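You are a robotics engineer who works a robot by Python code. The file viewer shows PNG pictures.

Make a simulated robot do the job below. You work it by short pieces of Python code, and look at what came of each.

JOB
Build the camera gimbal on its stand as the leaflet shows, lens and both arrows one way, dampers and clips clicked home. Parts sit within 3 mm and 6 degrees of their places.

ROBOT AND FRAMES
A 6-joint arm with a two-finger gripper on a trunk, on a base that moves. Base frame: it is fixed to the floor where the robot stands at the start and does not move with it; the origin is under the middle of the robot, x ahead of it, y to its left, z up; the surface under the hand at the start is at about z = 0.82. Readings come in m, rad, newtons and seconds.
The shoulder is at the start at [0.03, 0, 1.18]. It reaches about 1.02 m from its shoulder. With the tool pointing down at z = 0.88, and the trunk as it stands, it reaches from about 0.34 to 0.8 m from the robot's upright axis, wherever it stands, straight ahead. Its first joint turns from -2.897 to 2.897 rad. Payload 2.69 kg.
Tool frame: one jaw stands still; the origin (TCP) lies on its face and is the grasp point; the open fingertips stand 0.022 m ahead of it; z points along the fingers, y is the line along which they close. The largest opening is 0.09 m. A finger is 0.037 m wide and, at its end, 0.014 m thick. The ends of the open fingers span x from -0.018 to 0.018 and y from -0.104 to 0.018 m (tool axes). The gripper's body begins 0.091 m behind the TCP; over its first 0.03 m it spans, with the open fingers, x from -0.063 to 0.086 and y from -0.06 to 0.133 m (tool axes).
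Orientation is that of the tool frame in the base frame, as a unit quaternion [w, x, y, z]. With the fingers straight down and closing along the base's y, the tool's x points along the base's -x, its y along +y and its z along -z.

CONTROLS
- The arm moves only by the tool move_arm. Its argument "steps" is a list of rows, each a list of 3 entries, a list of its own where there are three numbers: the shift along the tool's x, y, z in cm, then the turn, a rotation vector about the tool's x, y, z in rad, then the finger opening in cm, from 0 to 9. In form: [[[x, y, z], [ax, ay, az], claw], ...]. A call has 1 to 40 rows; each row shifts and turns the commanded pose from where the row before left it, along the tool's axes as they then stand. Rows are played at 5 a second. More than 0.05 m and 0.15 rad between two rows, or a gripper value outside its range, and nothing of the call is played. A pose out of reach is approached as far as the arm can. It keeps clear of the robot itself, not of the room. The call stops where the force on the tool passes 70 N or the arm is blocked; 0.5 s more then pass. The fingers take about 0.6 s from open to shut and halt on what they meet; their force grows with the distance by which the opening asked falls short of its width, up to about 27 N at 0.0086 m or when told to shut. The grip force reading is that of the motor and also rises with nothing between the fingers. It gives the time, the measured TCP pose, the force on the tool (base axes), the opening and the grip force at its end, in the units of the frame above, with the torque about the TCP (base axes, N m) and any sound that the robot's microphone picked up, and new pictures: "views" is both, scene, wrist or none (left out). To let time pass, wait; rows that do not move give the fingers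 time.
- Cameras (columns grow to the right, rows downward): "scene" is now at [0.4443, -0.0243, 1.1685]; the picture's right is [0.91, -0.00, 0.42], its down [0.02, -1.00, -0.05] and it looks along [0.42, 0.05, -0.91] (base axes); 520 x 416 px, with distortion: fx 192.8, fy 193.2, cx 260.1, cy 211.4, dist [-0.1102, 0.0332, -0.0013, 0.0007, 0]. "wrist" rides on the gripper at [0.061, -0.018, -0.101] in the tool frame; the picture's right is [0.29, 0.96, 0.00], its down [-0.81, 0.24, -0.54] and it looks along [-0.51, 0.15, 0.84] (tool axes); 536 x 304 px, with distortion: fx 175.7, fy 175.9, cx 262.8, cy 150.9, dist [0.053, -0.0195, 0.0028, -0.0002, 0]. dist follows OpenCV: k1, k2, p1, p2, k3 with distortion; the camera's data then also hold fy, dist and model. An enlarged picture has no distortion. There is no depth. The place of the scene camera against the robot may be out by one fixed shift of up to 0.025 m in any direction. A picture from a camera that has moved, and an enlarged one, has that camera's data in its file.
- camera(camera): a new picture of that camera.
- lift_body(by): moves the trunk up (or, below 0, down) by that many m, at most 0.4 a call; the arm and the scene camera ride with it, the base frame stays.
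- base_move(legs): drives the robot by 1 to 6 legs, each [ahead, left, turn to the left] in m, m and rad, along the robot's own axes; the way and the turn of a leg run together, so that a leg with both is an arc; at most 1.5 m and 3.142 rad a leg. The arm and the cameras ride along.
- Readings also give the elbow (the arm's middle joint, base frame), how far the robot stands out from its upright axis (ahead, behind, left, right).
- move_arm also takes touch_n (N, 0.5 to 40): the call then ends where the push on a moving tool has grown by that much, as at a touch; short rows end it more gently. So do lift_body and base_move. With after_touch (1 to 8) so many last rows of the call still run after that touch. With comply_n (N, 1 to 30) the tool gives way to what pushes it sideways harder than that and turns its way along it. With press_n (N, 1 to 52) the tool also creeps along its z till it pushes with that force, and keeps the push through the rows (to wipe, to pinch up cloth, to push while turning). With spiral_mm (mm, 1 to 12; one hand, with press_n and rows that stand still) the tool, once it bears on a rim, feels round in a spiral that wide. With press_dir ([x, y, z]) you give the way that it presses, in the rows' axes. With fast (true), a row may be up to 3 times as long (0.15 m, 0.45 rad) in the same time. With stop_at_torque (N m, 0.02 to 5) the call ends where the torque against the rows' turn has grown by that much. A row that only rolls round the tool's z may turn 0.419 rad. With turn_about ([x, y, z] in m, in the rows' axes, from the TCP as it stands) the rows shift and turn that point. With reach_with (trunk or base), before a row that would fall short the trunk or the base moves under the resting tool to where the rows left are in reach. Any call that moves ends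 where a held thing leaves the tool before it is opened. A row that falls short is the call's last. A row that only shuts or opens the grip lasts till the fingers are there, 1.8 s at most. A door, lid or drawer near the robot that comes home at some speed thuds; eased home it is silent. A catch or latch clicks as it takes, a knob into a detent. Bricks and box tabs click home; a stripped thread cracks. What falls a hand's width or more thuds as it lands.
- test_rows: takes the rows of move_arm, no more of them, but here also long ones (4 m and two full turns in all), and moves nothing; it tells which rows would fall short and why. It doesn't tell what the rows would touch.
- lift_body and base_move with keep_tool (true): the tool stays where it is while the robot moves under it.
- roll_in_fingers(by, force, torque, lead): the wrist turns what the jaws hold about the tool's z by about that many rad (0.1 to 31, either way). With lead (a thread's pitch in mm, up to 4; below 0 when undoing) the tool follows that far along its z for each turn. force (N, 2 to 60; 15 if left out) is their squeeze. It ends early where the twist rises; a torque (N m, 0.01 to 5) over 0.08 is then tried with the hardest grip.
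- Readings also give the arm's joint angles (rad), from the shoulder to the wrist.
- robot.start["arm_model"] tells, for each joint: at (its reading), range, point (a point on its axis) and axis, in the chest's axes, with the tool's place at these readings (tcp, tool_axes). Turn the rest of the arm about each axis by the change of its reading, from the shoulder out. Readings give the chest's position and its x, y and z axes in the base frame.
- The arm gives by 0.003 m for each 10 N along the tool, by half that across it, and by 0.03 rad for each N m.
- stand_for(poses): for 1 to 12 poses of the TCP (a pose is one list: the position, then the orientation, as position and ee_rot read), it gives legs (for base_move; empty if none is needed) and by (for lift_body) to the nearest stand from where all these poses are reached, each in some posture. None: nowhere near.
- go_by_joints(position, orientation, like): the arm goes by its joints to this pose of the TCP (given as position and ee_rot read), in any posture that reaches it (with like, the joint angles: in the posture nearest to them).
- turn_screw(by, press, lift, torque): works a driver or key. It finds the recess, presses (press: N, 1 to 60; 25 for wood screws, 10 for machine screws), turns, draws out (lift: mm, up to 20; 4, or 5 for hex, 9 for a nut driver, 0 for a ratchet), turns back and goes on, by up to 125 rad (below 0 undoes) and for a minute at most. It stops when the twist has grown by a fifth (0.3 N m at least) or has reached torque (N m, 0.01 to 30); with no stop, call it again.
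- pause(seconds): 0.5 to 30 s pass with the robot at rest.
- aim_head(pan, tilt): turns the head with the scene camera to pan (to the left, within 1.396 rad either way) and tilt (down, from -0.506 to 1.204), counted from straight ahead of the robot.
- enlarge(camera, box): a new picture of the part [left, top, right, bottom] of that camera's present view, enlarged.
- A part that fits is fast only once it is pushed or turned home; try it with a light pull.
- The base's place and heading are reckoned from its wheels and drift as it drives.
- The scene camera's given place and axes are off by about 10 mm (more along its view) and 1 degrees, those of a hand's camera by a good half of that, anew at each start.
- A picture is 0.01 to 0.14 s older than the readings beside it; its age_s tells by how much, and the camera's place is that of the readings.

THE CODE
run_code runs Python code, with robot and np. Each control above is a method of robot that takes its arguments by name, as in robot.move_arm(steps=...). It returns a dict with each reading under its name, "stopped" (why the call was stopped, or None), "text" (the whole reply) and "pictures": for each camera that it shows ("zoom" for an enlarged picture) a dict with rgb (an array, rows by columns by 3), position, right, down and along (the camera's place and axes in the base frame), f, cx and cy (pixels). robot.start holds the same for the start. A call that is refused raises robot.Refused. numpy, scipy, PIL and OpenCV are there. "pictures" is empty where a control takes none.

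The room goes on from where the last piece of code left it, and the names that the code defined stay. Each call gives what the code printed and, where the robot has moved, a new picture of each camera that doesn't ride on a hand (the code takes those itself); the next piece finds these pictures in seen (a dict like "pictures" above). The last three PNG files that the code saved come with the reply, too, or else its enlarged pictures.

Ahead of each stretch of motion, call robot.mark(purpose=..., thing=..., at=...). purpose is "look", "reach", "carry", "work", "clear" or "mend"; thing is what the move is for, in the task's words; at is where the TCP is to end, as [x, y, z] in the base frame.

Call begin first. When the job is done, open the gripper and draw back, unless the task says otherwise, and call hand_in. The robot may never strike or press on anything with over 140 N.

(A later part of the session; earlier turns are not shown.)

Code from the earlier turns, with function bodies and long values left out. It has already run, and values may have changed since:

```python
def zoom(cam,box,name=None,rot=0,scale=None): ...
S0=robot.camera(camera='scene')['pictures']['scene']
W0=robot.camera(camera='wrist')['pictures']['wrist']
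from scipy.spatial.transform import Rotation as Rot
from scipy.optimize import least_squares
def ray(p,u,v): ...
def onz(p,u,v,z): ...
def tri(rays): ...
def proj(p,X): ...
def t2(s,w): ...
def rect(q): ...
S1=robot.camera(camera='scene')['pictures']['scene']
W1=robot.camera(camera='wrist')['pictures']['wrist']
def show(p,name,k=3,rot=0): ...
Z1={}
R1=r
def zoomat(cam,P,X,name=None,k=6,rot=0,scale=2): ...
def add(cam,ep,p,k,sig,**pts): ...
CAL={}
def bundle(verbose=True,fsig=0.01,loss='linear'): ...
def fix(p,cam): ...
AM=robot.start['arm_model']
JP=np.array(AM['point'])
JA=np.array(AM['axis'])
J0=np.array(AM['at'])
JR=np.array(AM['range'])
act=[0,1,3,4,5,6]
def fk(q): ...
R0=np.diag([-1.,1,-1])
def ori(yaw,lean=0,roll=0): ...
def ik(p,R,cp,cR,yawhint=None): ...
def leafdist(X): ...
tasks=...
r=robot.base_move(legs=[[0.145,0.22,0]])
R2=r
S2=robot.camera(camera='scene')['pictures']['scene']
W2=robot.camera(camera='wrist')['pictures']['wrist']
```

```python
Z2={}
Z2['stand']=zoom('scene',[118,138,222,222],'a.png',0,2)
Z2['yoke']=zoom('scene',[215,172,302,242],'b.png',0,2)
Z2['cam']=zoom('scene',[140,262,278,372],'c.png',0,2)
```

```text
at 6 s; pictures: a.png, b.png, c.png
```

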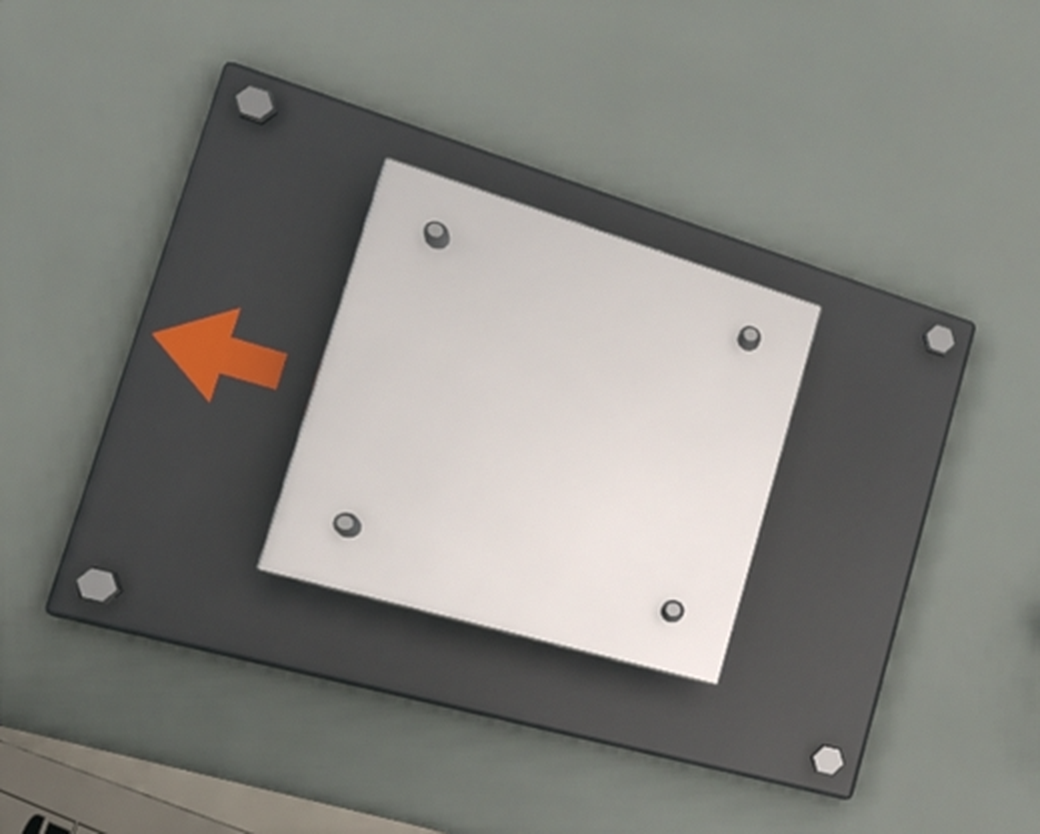

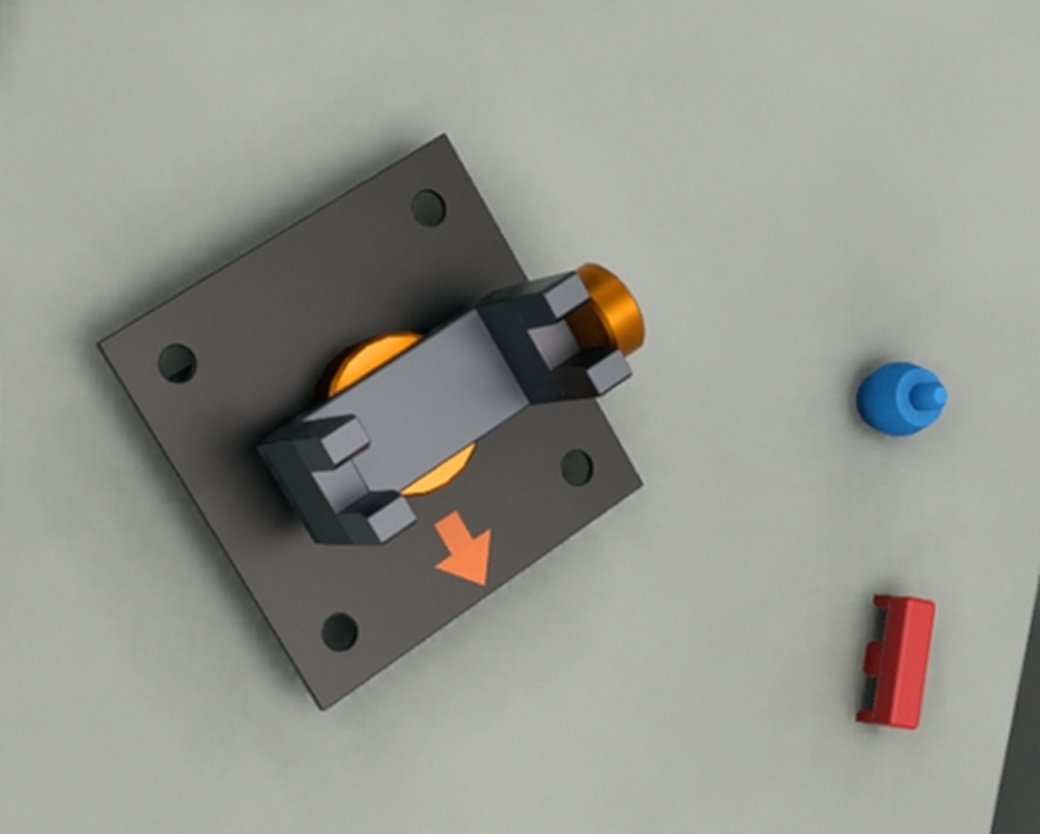

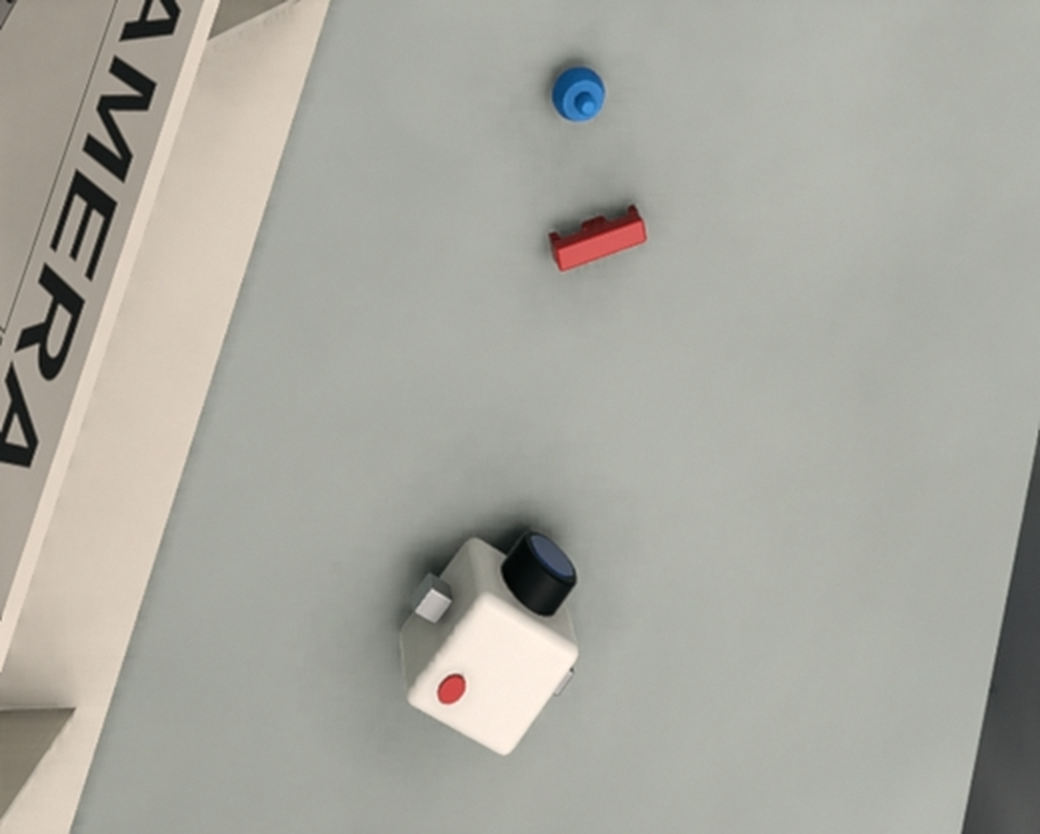

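```python
Z2['w_stand']=zoom('wrist',[215,45,365,130],'a.png',0,2)
Z2['w_cam']=zoom('wrist',[110,35,250,115],'b.png',0,2)
Z2['dB']=zoom('scene',[150,330,257,416],'c.png',0,2)
```

```text
at 6 s; pictures: a.png, b.png, c.png
```

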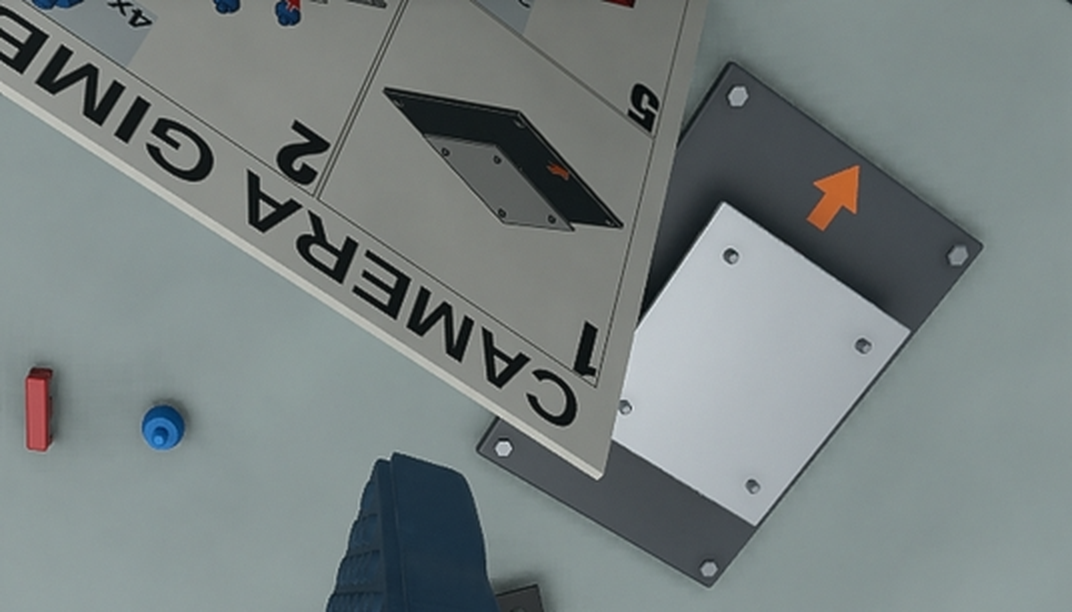

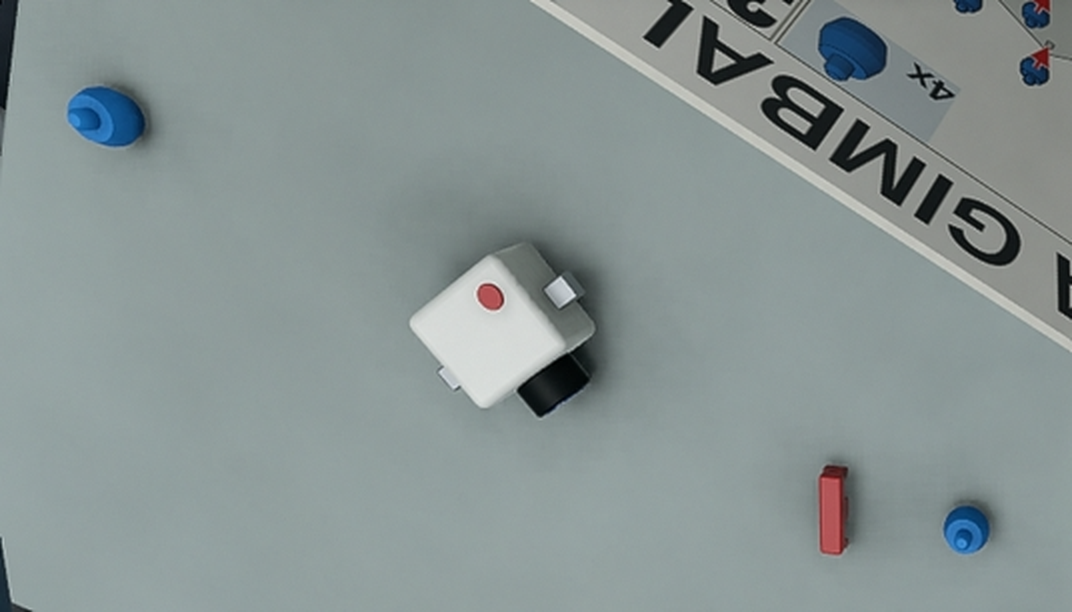

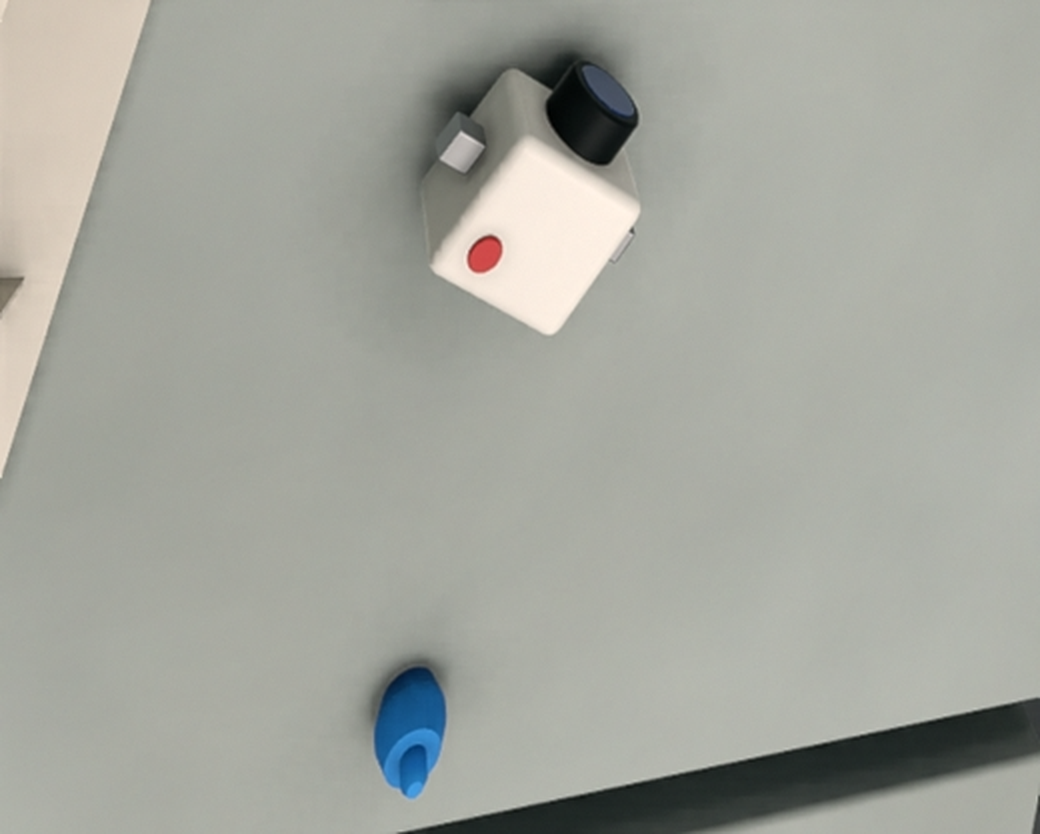

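```python
add('s',1,Z2['stand'],2,1,arrow=(151,333),plFL=(386,157),plFR=(257,569),plBL=(822,307),plBR=(717,684),boltFL=(254,102),boltFR=(96,584),boltBL=(940,339),boltBR=(828,760),pFL=(434,231),pFR=(345,523),pBL=(749,335),pBR=(673,609))
add('s',1,Z2['yoke'],2,1,yA=(96,344),yB=(444,133),yC=(643,484),yD=(322,710),hA=(177,363),hB=(429,207),hC=(577,467),hD=(340,632),yarrow=(486,586),dD=(938,396),t1=(346,441),t2=(392,520),t3=(566,294),t4=(609,372),c2=(918,664),xb=(477,308),xf=(529,404))
add('s',0,Z1['yoke'],2,1,yA=(170,300),yB=(434,166),yC=(589,487),yD=(342,634),hA=(233,323),hB=(424,226),hC=(539,463),hD=(358,569),yarrow=(468,550),dD=(825,437),t1=(413,326),t2=(449,397),t3=(576,237),t4=(610,307),c2=(798,676),xb=(476,290),xf=(517,377))
add('s',1,Z2['cam'],2,1,dC=(587,106),c1=(603,244),btn=(451,689))
add('s',0,Z1['cam'],2,1,dC=(548,103),c1=(555,267),btn=(432,679))
add('s',1,Z2['dB'],2,1,dB=(412,788),btn=(485,254))
add('w',1,Z2['w_stand'],2,1,arrow=(859,165),plFL=(911,331),plFR=(723,202),plBL=(755,527),boltFL=(959,256),boltFR=(739,96),boltBL=(709,569),boltBR=(504,448),pFL=(866,347),pFR=(733,257),pBL=(755,488),pBR=(627,409),dC=(160,439),c1=(38,413),TL=(603,473))
add('w',1,Z2['w_cam'],2,1,dB=(76,118),btn=(490,297),dC=(963,543),c1=(831,514))
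add('s',1,S2,3,0.7,TL=(501,703),BL=(320,626))
def level(L,ns,s=.0003): 
    ns=[n for n in ns if n in L]; return [(L[n][2]-L[ns[0]][2])/s for n in ns[1:]]
PRI=[lambda L:level(L,['BR','BL'],.001)+level(L,['TR','TL'],.001)+level(L,['pFL','pFR','pBL','pBR'],.0002)+level(L,['plFL','plFR','plBL','plBR'],.0002)+level(L,['boltFL','boltFR','boltBL','boltBR'])+level(L,['dC','dA','dB','dD'],.0005)+level(L,['c1','c2'])+level(L,['yA','yB','yC','yD','hA','hB','hC','hD'])+level(L,['t1','t2','t3','t4'])]
bundle()
L=CAL['L']
for a,b in [('pFL','pBL'),('pFR','pBR'),('pFR','pFL'),('pBR','pBL'),('plFL','plBL'),('hA','hB'),('hA','hD'),('yA','yD'),('t1','t3'),('t1','t2'),('xb','xf')]:
    d=L[b]-L[a];print(a,b,np.linalg.norm(d).round(4),np.degrees(np.arctan2(d[1],d[0])).round(1))
p=zoom('wrist',[0,40,380,256],'a.png',0,3)
ZF=p
```

```text
scene [-0.0171  0.0055  0.021  -0.0209  0.0051 -0.0074 -0.0018] [0.0049 0.0049 0.005  0.0037 0.0019 0.0069 0.0042]
wrist [ 0.0002  0.0024 -0.0022 -0.0055  0.005   0.0024 -0.0002] [0.0047 0.0047 0.0047 0.0021 0.0043 0.0064 0.0047]
drift [ 0.0015  0.0022  0.0018  0.0002 -0.0001  0.0008]
rms 0.4408066825293961
BL [0.4303 0.2077 0.822 ] [4.9943 4.9936 5.1411]
BR [ 0.3167 -0.1993  0.8225] [5.3068 5.1647 5.1458]
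TL [0.5754 0.1655 1.0855] [4.8654 4.8698 4.886 ]
TR [ 0.4621 -0.2392  1.0861] [5.3639 4.9261 4.8953]
arrow [0.4835 0.2998 0.8281] [5.1593 4.9411 5.0303]
boltBL [0.6802 0.32   0.8295] [5.2423 5.1851 5.0012]
boltBR [0.6497 0.1932 0.8295] [4.9613 5.0476 5.0007]
boltFL [0.5046 0.3622 0.8295] [5.3352 4.9901 4.9925]
boltFR [0.474  0.2357 0.8295] [5.019  4.8894 4.9939]
btn [ 0.6382 -0.1718  0.8611] [5.1723 5.1554 5.042 ]
c1 [ 0.6966 -0.0314  0.8357] [4.9519 5.1724 5.2094]
c2 [0.9419 0.1558 0.8358] [5.3051 5.9739 5.2099]
dA [ 0.3673 -0.2611  0.8494] [5.4976 5.121  5.0975]
dB [ 0.6213 -0.329   0.8495] [5.7005 5.3582 5.0796]
dC [0.6871 0.0287 0.8494] [4.8944 5.1153 5.0768]
dD [0.9395 0.2288 0.8495] [5.452  6.0096 5.0892]
f4 [ 0.4495 -0.2262  1.0599] [5.327  4.9547 5.0193]
g4 [ 0.4764 -0.1308  1.0586] [5.0781 4.8821 5.0742]
hA [0.7311 0.2307 0.8376] [5.0381 5.2387 5.0176]
hB [0.7954 0.272  0.8376] [5.1765 5.4576 5.0191]
hC [0.8368 0.208  0.8376] [5.1034 5.5627 5.0195]
hD [0.7726 0.1666 0.8376] [4.9747 5.3341 5.0182]
pBL [0.6226 0.3056 0.8699] [5.1679 5.0249 4.9362]
pBR [0.6051 0.2318 0.8699] [5.0023 4.9667 4.9365]
pFL [0.5485 0.3234 0.8699] [5.2016 4.9504 4.9327]
pFR [0.5308 0.2495 0.8699] [5.0307 4.8887 4.9353]
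plBL [0.6421 0.3172 0.8632] [5.2054 5.069  4.9356]
plFL [0.5375 0.3421 0.8632] [5.2565 4.9589 4.9323]
plFR [0.5122 0.2379 0.8632] [5.0103 4.8768 4.9348]
t1 [0.7516 0.2104 0.8971] [5.006  5.2657 4.9976]
t2 [0.7626 0.1935 0.8972] [4.9898 5.2916 5.0011]
t3 [0.8044 0.2449 0.8971] [5.1191 5.4492 5.0026]
t4 [0.8155 0.2277 0.8972] [5.0997 5.4775 5.0028]
xb [0.7993 0.2451 0.8584] [5.178  5.4591 5.2312]
xf [0.8131 0.2222 0.8589] [5.1535 5.4896 5.2349]
yA [0.7115 0.234  0.8375] [5.032  5.1892 5.0121]
yB [0.7991 0.2908 0.8375] [5.2248 5.4853 5.0193]
yC [0.8558 0.2038 0.8375] [5.1246 5.6311 5.0198]
yD [0.7679 0.1475 0.8375] [4.951  5.3162 5.018 ]
yarrow [0.8109 0.1776 0.8383] [5.0856 5.4668 5.2658]
pFL pBL 0.0762 -13.4
pFR pBR 0.0763 -13.4
pFR pFL 0.076 76.6
pBR pBL 0.0759 76.7
plFL plBL 0.1075 -13.4
hA hB 0.0764 32.8
hA hD 0.0763 -57.1
yA yD 0.1032 -56.9
t1 t3 0.0631 33.2
t1 t2 0.0202 -57.1
xb xf 0.0267 -58.9
at 6 s; pictures: a.png
```

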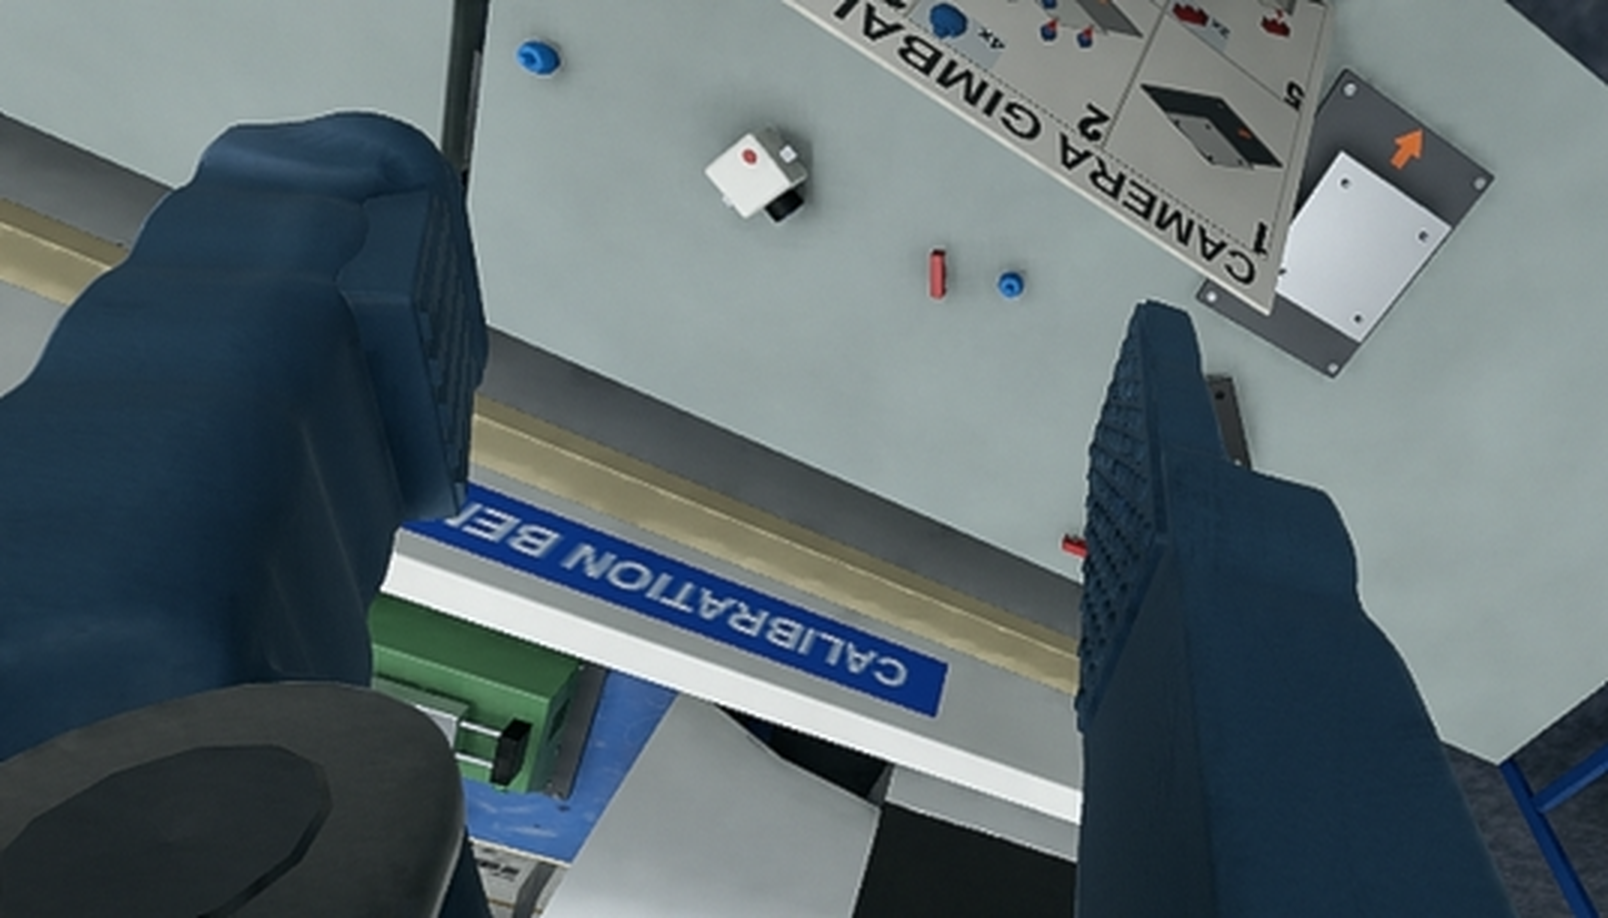

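```python
from scipy.spatial.transform import Slerp
from scipy.interpolate import BSpline
ST={}
def upd(r):
    ST['r']=r;ST['p']=np.array(r['position'],float);w,x,y,z=r['ee_rot'];ST['R']=Rot.from_quat([x,y,z,w]).as_matrix();return r
def brief(r):
    keep=('time','position','ee_rot','force','torque','gripper_width','grip_force','joint')
    drop=('elbow','trunk travel','robot x','stands out','chest','head pan')
    print(' | '.join(l for l in r['text'].split('\n') if not l.startswith(drop)))
robot.mark(purpose='reach',thing='first damper',at=[0.534,0.073,1.17])
r=upd(robot.lift_body(by=-0.17));print(r['text'])
S3=robot.camera(camera='scene')['pictures']['scene']; W3=robot.camera(camera='wrist')['pictures']['wrist'];R3=r
Z3={}
Z3['stand']=zoomat('scene',fix(S3,'s'),[0.577,0.278,0.84],'a.png',k=3.2)
Z3['yoke']=zoomat('scene',fix(S3,'s'),[0.82,0.21,0.84],'b.png',k=4.5)
Z3['w']=zoomat('wrist',fix(W3,'w'),[0.58,0.2,0.84],'c.png',k=2)
# camera in tool frame
for W,rr in((W0,robot.start),(W2,R2),(W3,R3)):
    w,x,y,z=rr['ee_rot'];Rt=Rot.from_quat([x,y,z,w]).as_matrix()
    print(Rt.T@(W['position']-rr['position']),Rt.T@W['right'],Rt.T@W['down'],Rt.T@W['along'])
```

```text
time: 8.2
position: [0.532, 0.0714, 1.1722]
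ee_rot: [-0.001, 0.001, 1.0, 0.001]
force: [-0.9, -0.5, -0.1]
torque: [0.01, -0.03, -0.01]
gripper_width: 0.0902
grip_force: 0.1
joint angles: [0.384, 0.098, 0.0, 2.194, 0.0, 0.852, -0.386]
elbow: [0.247, 0.1888, 1.6285]
trunk travel left (down, up): [-0.298, 0.242]
robot x, y, heading: [0.1416, 0.2172, -0.005]
stands out: [0.466, 0.27, 0.27, 0.27]
chest position: [0.1443, 0.2175, 1.2278]
chest axes: [[1.0, -0.0021, -0.0019], [0.0021, 1.0, 0.0006], [0.0019, -0.0006, 1.0]]
head pan, tilt: [-0.435, -0.052]
[ 0.062  -0.0184 -0.1009] [0.287  0.958  0.0004] [-0.8078  0.2422 -0.5373] [-0.5148  0.1538  0.8434]
[ 0.062  -0.0209 -0.1022] [0.2888 0.9574 0.002 ] [-0.808   0.2448 -0.536 ] [-0.5136  0.1531  0.8443]
[ 0.0607 -0.0178 -0.1012] [ 0.2885  0.9575 -0.0001] [-0.8084  0.2436 -0.5357] [-0.5129  0.1545  0.8444]
at 8 s; pictures: scene, a.png, b.png, c.png
```

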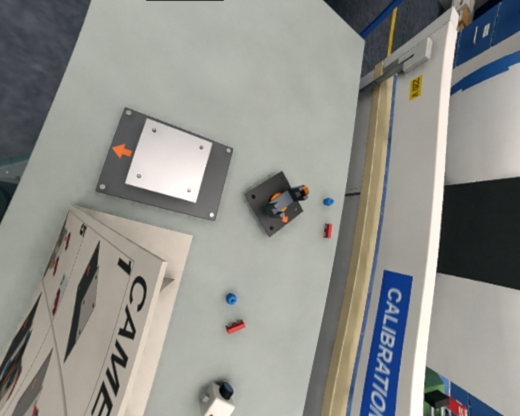

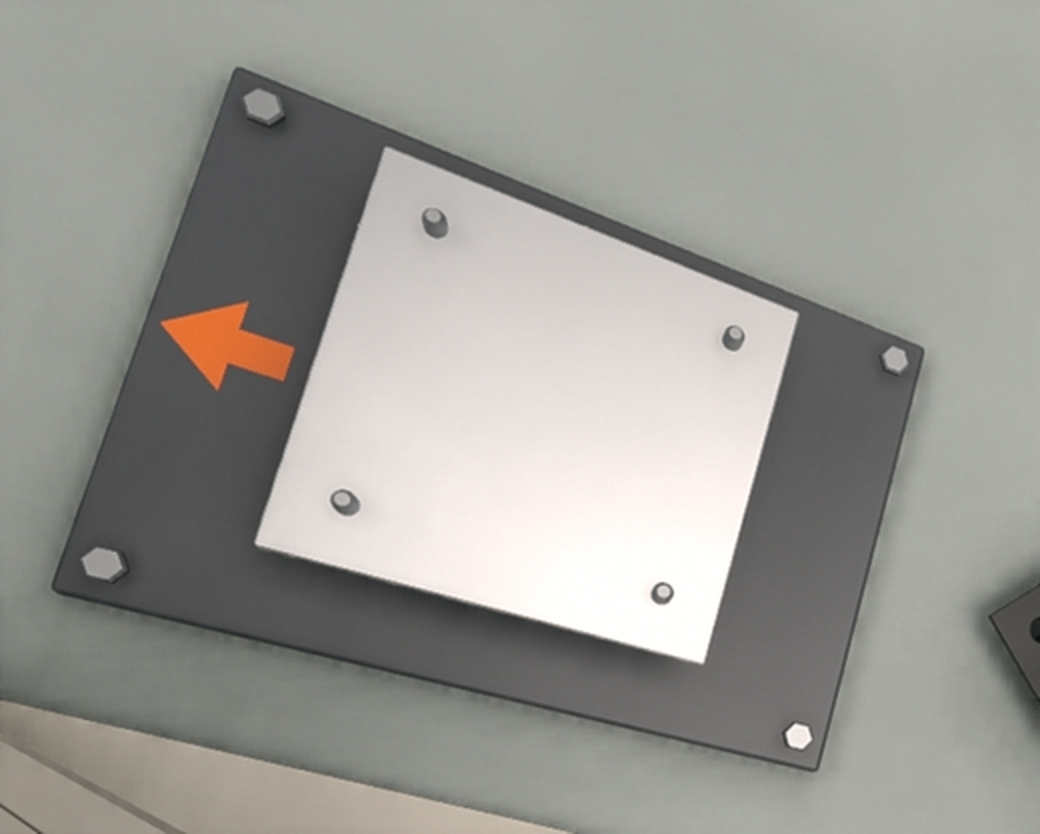

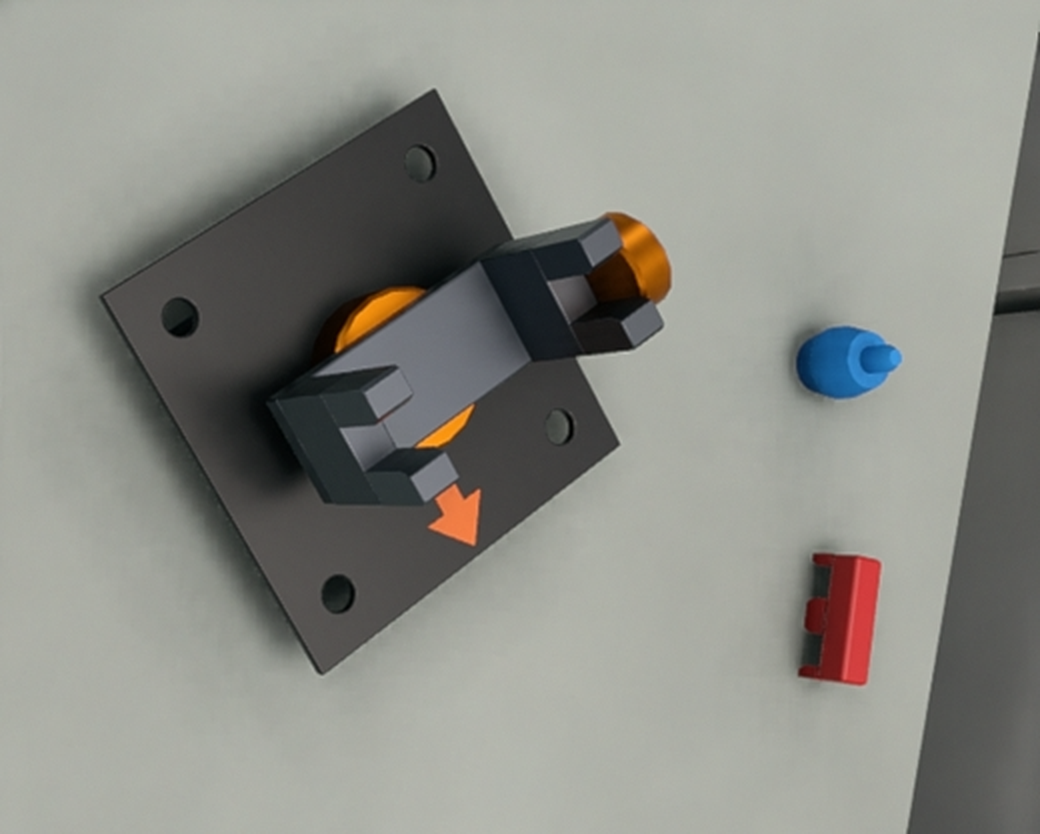

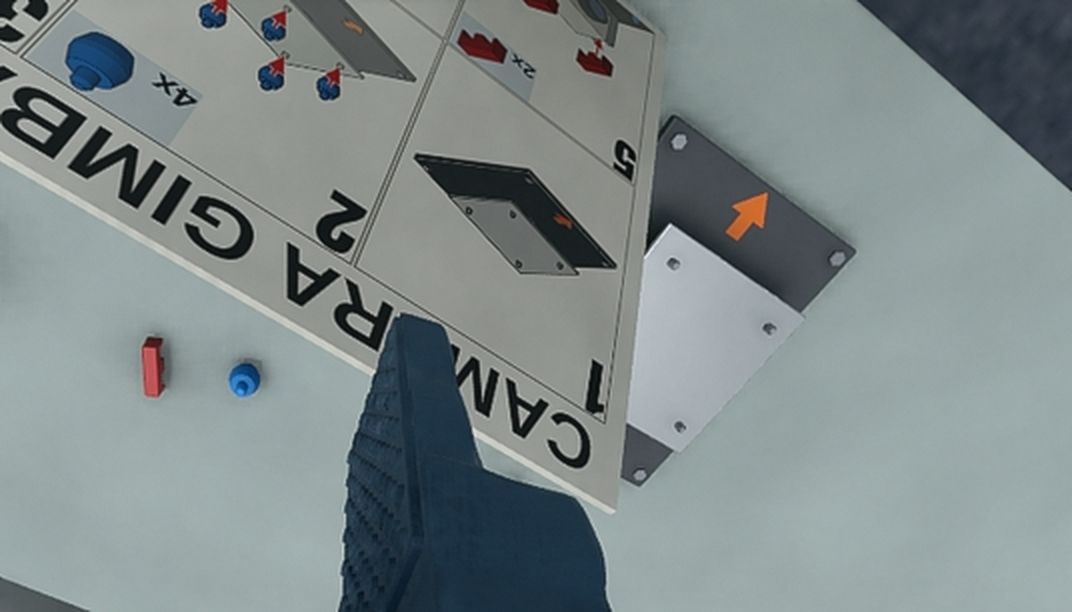

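```python
for W,S in((W0,S0),(W1,S1),(W2,S2),(W3,S3)): print(W['position'],W['position']-S['position'],W['along'])
add('s',1,Z3['stand'],2,1,arrow=(160,323),plFL=(385,146),plFR=(254,544),plBL=(799,312),plBR=(704,663),boltFL=(262,104),boltFR=(102,563),boltBL=(895,359),boltBR=(798,736),pFL=(432,215),pFR=(341,498),pBL=(734,332),pBR=(663,591))
add('s',1,Z3['yoke'],2,1,yA=(101,295),yB=(434,89),yC=(621,443),yD=(321,674),hA=(181,317),hB=(421,162),hC=(561,426),hD=(338,593),yarrow=(475,546),dD=(894,357),t1=(388,393),t2=(434,476),t3=(602,242),t4=(642,323),c2=(866,620),xb=(481,261),xf=(532,361))
add('w',1,Z3['w'],2,1,arrow=(767,192),plFL=(806,317),plFR=(670,223),plBL=(676,453),boltFL=(839,259),boltFR=(679,141),boltBL=(640,475),pFL=(773,330),pFR=(676,265),pBL=(682,429),dC=(241,390),c1=(152,371),TL=(615,510))
bundle(False);print(CAL['s'],CAL['w'],CAL['L']['dC'])
CT=np.array([0.0612,-0.0183,-0.1012])
CR=np.stack([[0.2878,0.9577,0.0],[-0.8082,0.2429,-0.5364],[-0.5137,0.1544,0.8440]],1);Uu,_,Vt=np.linalg.svd(CR);CR=Uu@Vt
HE=[]
def upd(r):
    ST['r']=r;w,x,y,z=r['ee_rot'];Rt=Rot.from_quat([x,y,z,w]).as_matrix()
    W=robot.camera(camera='wrist')['pictures']['wrist'];ST['W']=W
    Rc=np.stack([W['right'],W['down'],W['along']],1);Uu,_,Vt=np.linalg.svd(Rc);Rc=Uu@Vt
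    HE.append((Rt.T@(W['position']-r['position']),Rot.from_matrix(Rt.T@Rc@CR.T).as_rotvec()))
    ST['R']=Rc@CR.T;ST['p']=W['position']-ST['R']@CT
    return r
upd(R3);ST['g']=9.0
def ypr(R):
    a=Rot.from_matrix(R@R0.T).as_euler('ZYX',degrees=True);return np.array([a[0],-a[1],-a[2]])
print(ST['p'],ypr(ST['R']),ypr(ori(-103,12,3)))
def boxpts(x,y,z,n=7):
    g=np.stack(np.meshgrid(np.linspace(*x,n),np.linspace(*y,n+4),np.linspace(*z,4)),-1).reshape(-1,3);return g
def handpts(g):
    return np.r_[boxpts((-.063,.086),(-.06,.133),(-.091,-.16),11),boxpts((-.06,.06),(-.06,.06),(-.16,-.27)),boxpts((-.018,.018),(-g/100-.014,.018),(.022,-.02),3),boxpts((-.03,.03),(-max(g/100+.014,.06),.04),(-.02,-.091),3)]
def plan(wps,Rend,g=None,vmax=0.042,wmax=0.13,rs=(0,1),gs=(0.1,0.7),nmin=3,yaws=None):
    p0,Rs=ST['p'],ST['R'];P=np.array([p0]+[np.array(w,float) for w in wps]);n=len(P);k=min(2,n-1)
    sp=BSpline(np.r_[[0]*k,np.linspace(0,1,n-k+1),[1]*k],P,k);t=np.linspace(0,1,600);X=sp(t)
    s=np.r_[0,np.cumsum(np.linalg.norm(np.diff(X,axis=0),axis=1))];fr=s/s[-1] if s[-1]>1e-5 else t
    a0=ypr(Rs);a1=np.array(Rend,float) if Rend is not None else a0
    if len(a1)==2:a1=np.r_[a1,0]
    w=np.clip((fr-rs[0])/(rs[1]-rs[0]),0,1)
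    if rs!=(0,1): w=0.5*w+0.5*w*w*(3-2*w)
    A=a0+(a1-a0)*w[:,None]
    cost=np.r_[0,np.cumsum(np.maximum(np.maximum(np.diff(s)/vmax,np.radians(np.linalg.norm(np.diff(A,axis=0),axis=1))/wmax),1e-9))]
    N=max(nmin,int(np.ceil(cost[-1]+2)))
    v=np.minimum(1,np.minimum(np.arange(1,N+1),np.arange(N,0,-1))/3.);c=np.cumsum(v)/v.sum()*cost[-1]
    tt=np.interp(c,cost,t);rows=[];poses=[];pp,RR=p0,Rs;g0=ST['g'];g=g0 if g is None else g
    for ti in tt:
        p=sp(ti);R=ori(*[np.interp(ti,t,A[:,j]) for j in range(3)]);f=np.interp(ti,t,fr)
        gi=g0+(g-g0)*np.clip((f-gs[0])/(gs[1]-gs[0]),0,1)
        if abs(g-g0)<2: gi=g if f>=gs[0] else g0
        rows.append([(RR.T@(p-pp)*100).tolist(),Rot.from_matrix(RR.T@R).as_rotvec().tolist(),float(gi)]);poses.append((p,R,gi));pp,RR=p,R
    return rows,poses
def check(pl,arm=True):
    rows,poses=pl;cp=np.array([0.1443,0.2175,ST['r']['chest position'][2]]);cR=np.array(ST['r']['chest axes']).T
    d=[leafdist(handpts(g)@R.T+p).min() for p,R,g in poses];print('rows',len(rows),'leaflet gap mm',np.round(np.array(d)*1000).astype(int))
    if arm:
        fa=[];Q=[]
        for p,R,g in poses:
            q,e,pts=ik(p,R,cp,cR);fa.append(leafdist(np.linspace(pts[3],pts[5],20)).min());Q.append(np.r_[q[act],e])
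        Q=np.array(Q);print('forearm',round(min(fa),3),'qmin',Q.min(0).round(2),'qmax',Q.max(0).round(3))
    print(robot.test_rows(steps=rows)['text']);return min(d)
def run(pl,**kw):
    rows=pl[0] if isinstance(pl,tuple) else pl
    r=upd(robot.move_arm(steps=rows,**kw));ST['g']=rows[-1][2];brief(r);print('TCP',ST['p'],ypr(ST['R']).round(2));return r
YS=-103.4
dC=CAL['L']['dC'];Rg=ori(YS,12)
tgt=dC+Rg[:,1]*0.02;tgt[2]=0.98
pl=plan([[0.70,0.04,1.19],tgt],(YS,12),g=4.5,rs=(0,0.85));check(pl);print(tgt)
```

```text
[ 0.3289 -0.1646  1.2234] [-0.1154 -0.1403  0.0549] [ 0.5131  0.1538 -0.8444]
[ 0.3298 -0.1655  1.4407] [-0.115  -0.1412  0.0531] [ 0.5114  0.1562 -0.8451]
[0.4722 0.0524 1.443 ] [-0.1157 -0.1411  0.0551] [ 0.5105  0.1538 -0.846 ]
[0.4715 0.0535 1.2735] [-0.1153 -0.1396  0.0549] [ 0.5115  0.1552 -0.8451]
[-0.0166  0.0049  0.0189 -0.0197  0.0033 -0.0065  0.0028] [-0.0001  0.0024 -0.0024 -0.0057  0.0074  0.0037  0.001 ] [0.6865 0.0305 0.8502]
[0.5324 0.0719 1.1722] [-0.0734 -0.1602 -0.1039] [-103.   12.    3.]
rows 18 leaflet gap mm [ 64  65  65  64  62  60  58  56  56  59  64  69  75  84  89  97  99 101]
forearm 0.205 qmin [ 0.25  0.12  1.74 -0.35  0.66 -0.34  0.  ] qmax [0.38  0.771 2.159 0.006 0.858 1.825 0.   ]
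every row is in reach
[0.7059 0.0258 0.98  ]
at 8 s; pictures: scene
```

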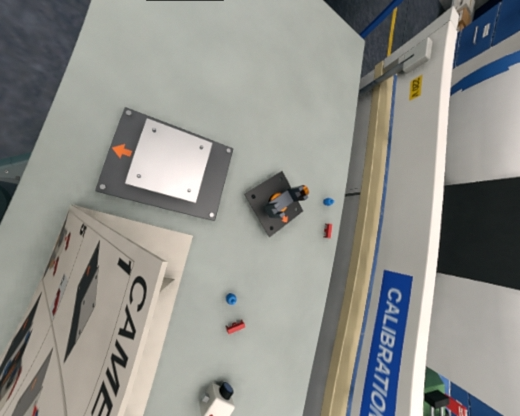

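```python
robot.mark(purpose='reach',thing='first damper',at=[0.70,0.03,0.847])
LOG=[]
def rq(r): w,x,y,z=r['ee_rot'];return Rot.from_quat([x,y,z,w]).as_matrix()
r=run(pl);print(ypr(rq(r)),HE[-1])
S4=robot.camera(camera='scene')['pictures']['scene'];W4=ST['W']
show(S4,'s.png');show(W4,'w.png')
```

```text
time: 13.0 | position: [0.7045, 0.0253, 0.9809] | ee_rot: [0.066, 0.781, 0.616, -0.081] | force: [0.4, 0.0, -0.7] | torque: [-0.01, -0.01, -0.01] | gripper_width: 0.0447 | grip_force: 0.0 | joint angles: [0.257, 0.756, 0.0, 1.759, -0.353, 0.646, 1.831] | joints allow a turn about the tool's z of: [1.047, -4.712]
TCP [0.7054 0.0243 0.9816] [-103.45   12.13   -0.04]
[-103.4923   11.9914   -0.1932] (array([ 0.0605, -0.017 , -0.1016]), array([ 0.0025, -0.0024, -0.0007]))
at 13 s; pictures: scene, s.png, w.png
```

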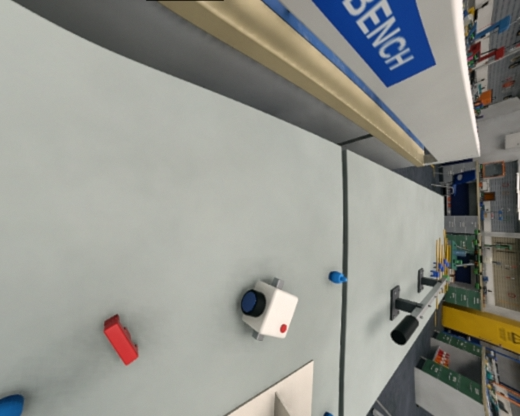

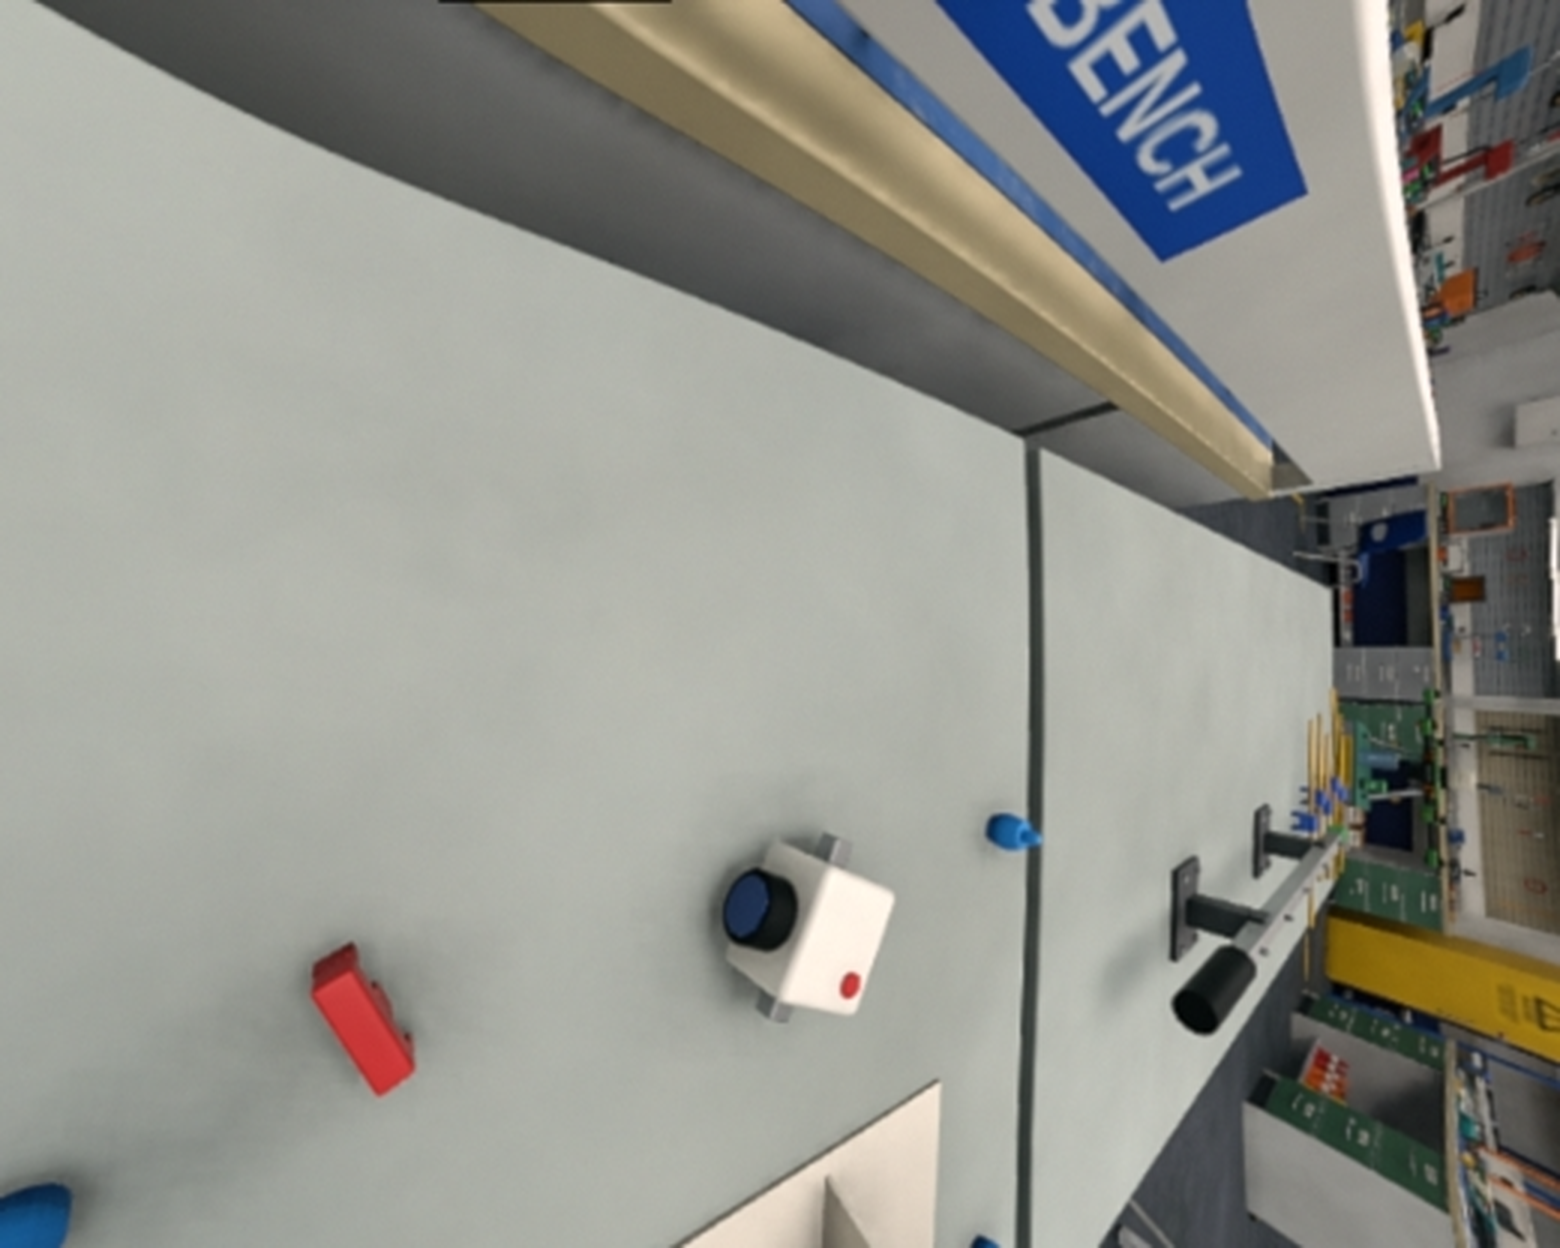

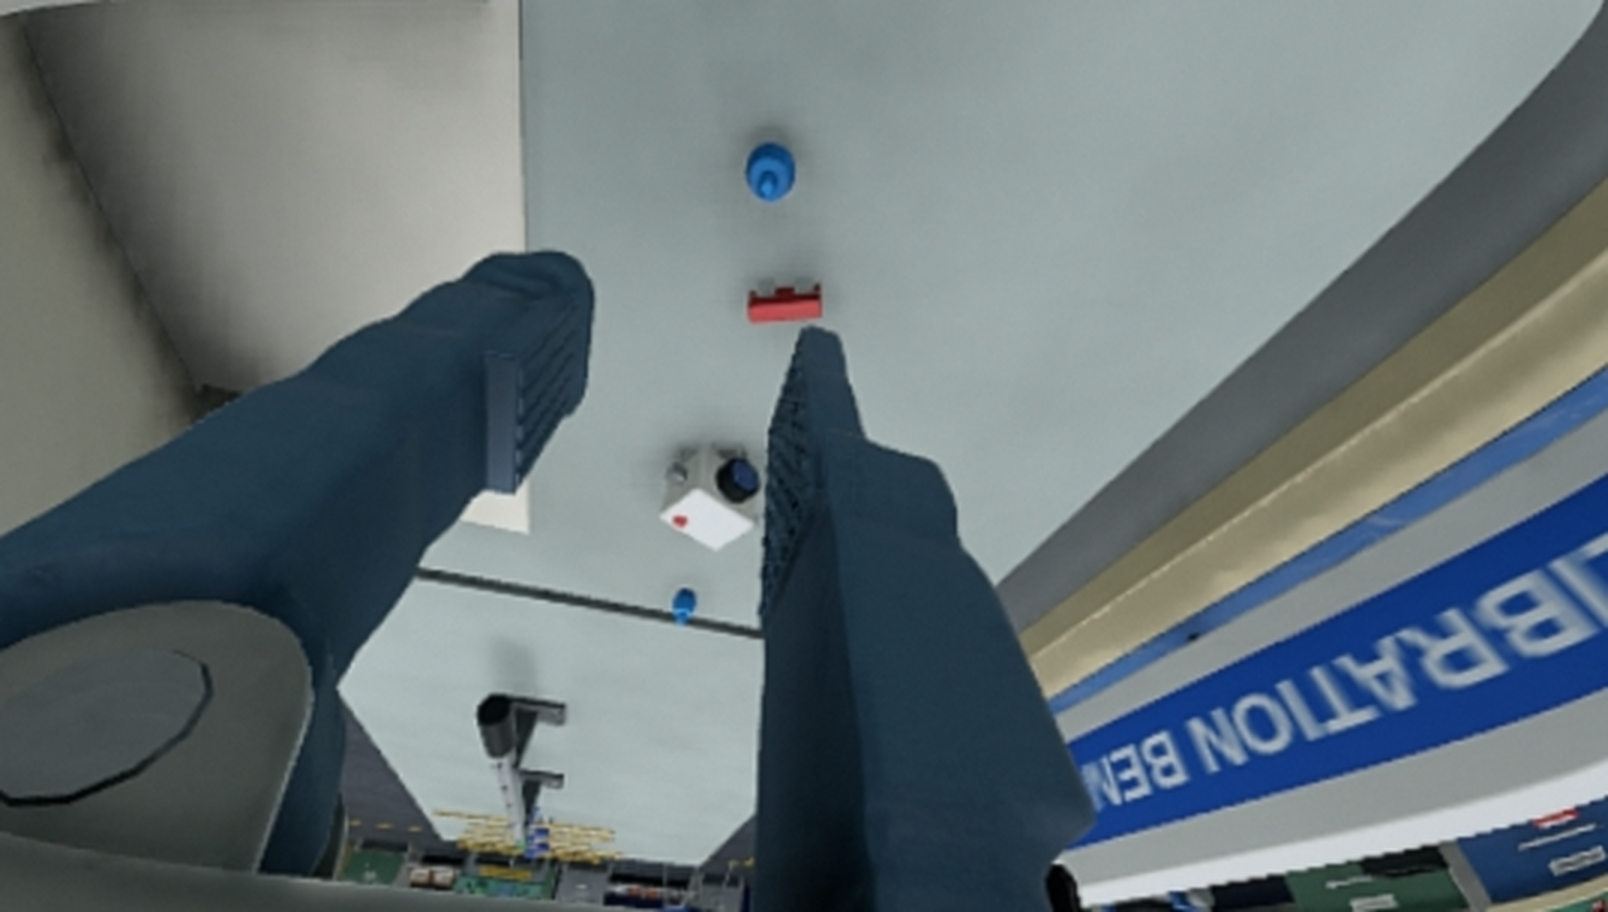

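```python
print(r['text'])
for S,rr in((S0,robot.start),(S1,R1),(S2,R2),(S3,R3),(S4,r)):
    Rt=rq(rr);print(Rt.T@(S['position']-rr['position']),Rt.T@S['right'],Rt.T@S['down'],Rt.T@S['along'], Rt.T@(fix(S,'s')['position']-rr['position']))
R4=r;Z4={}
Z4['w_d']=zoom('wrist',[200,42,324,112],'a.png',0,2)
Z4['w_cam']=zoom('wrist',[170,143,294,213],'b.png',0,2)
Z4['s_cam']=zoom('scene',[232,255,357,355],'c.png',0,2)
Z4['s_clip']=zoom('scene',[0,300,145,416])
```

```text
time: 13.0
position: [0.7045, 0.0253, 0.9809]
ee_rot: [0.066, 0.781, 0.616, -0.081]
force: [0.4, 0.0, -0.7]
torque: [-0.01, -0.01, -0.01]
gripper_width: 0.0447
grip_force: 0.0
joint angles: [0.257, 0.756, 0.0, 1.759, -0.353, 0.646, 1.831]
elbow: [0.4679, 0.1409, 1.4961]
joints allow a turn about the tool's z of: [1.047, -4.712]
trunk travel left (down, up): [-0.298, 0.242]
robot x, y, heading: [0.1415, 0.2172, -0.005]
stands out: [0.703, 0.27, 0.27, 0.27]
chest position: [0.1465, 0.2175, 1.2285]
chest axes: [[1.0, -0.0021, -0.0034], [0.0021, 1.0, 0.0008], [0.0034, -0.0008, 1.0]]
head pan, tilt: [-0.435, -0.052]
[-0.0535  0.1219 -0.0462] [-0.9065 -0.0001 -0.4223] [-0.022  -0.9986  0.0475] [-0.4218  0.0523  0.9052] [-0.0466  0.118  -0.0218]
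[-0.0538  0.1218 -0.0467] [-0.907   0.0005 -0.4212] [-0.022  -0.9987  0.0462] [-0.4206  0.0511  0.9058] [-0.0468  0.1179 -0.0223]
[-0.0537  0.1203 -0.0473] [-0.9064  0.0005 -0.4223] [-0.0219 -0.9988  0.0459] [-0.4218  0.0508  0.9052] [-0.0467  0.1164 -0.0229]
[-0.0545  0.1219 -0.0463] [-0.9069  0.0004 -0.4213] [-0.0218 -0.9987  0.0462] [-0.4208  0.051   0.9058] [-0.0475  0.118  -0.0219]
[-0.0533  0.1222 -0.0463] [-0.9068  0.0018 -0.4217] [-0.0229 -0.9988  0.0448] [-0.4211  0.0503  0.9056] [-0.0463  0.1183 -0.022 ]
at 13 s; pictures: a.png, b.png, c.png
```

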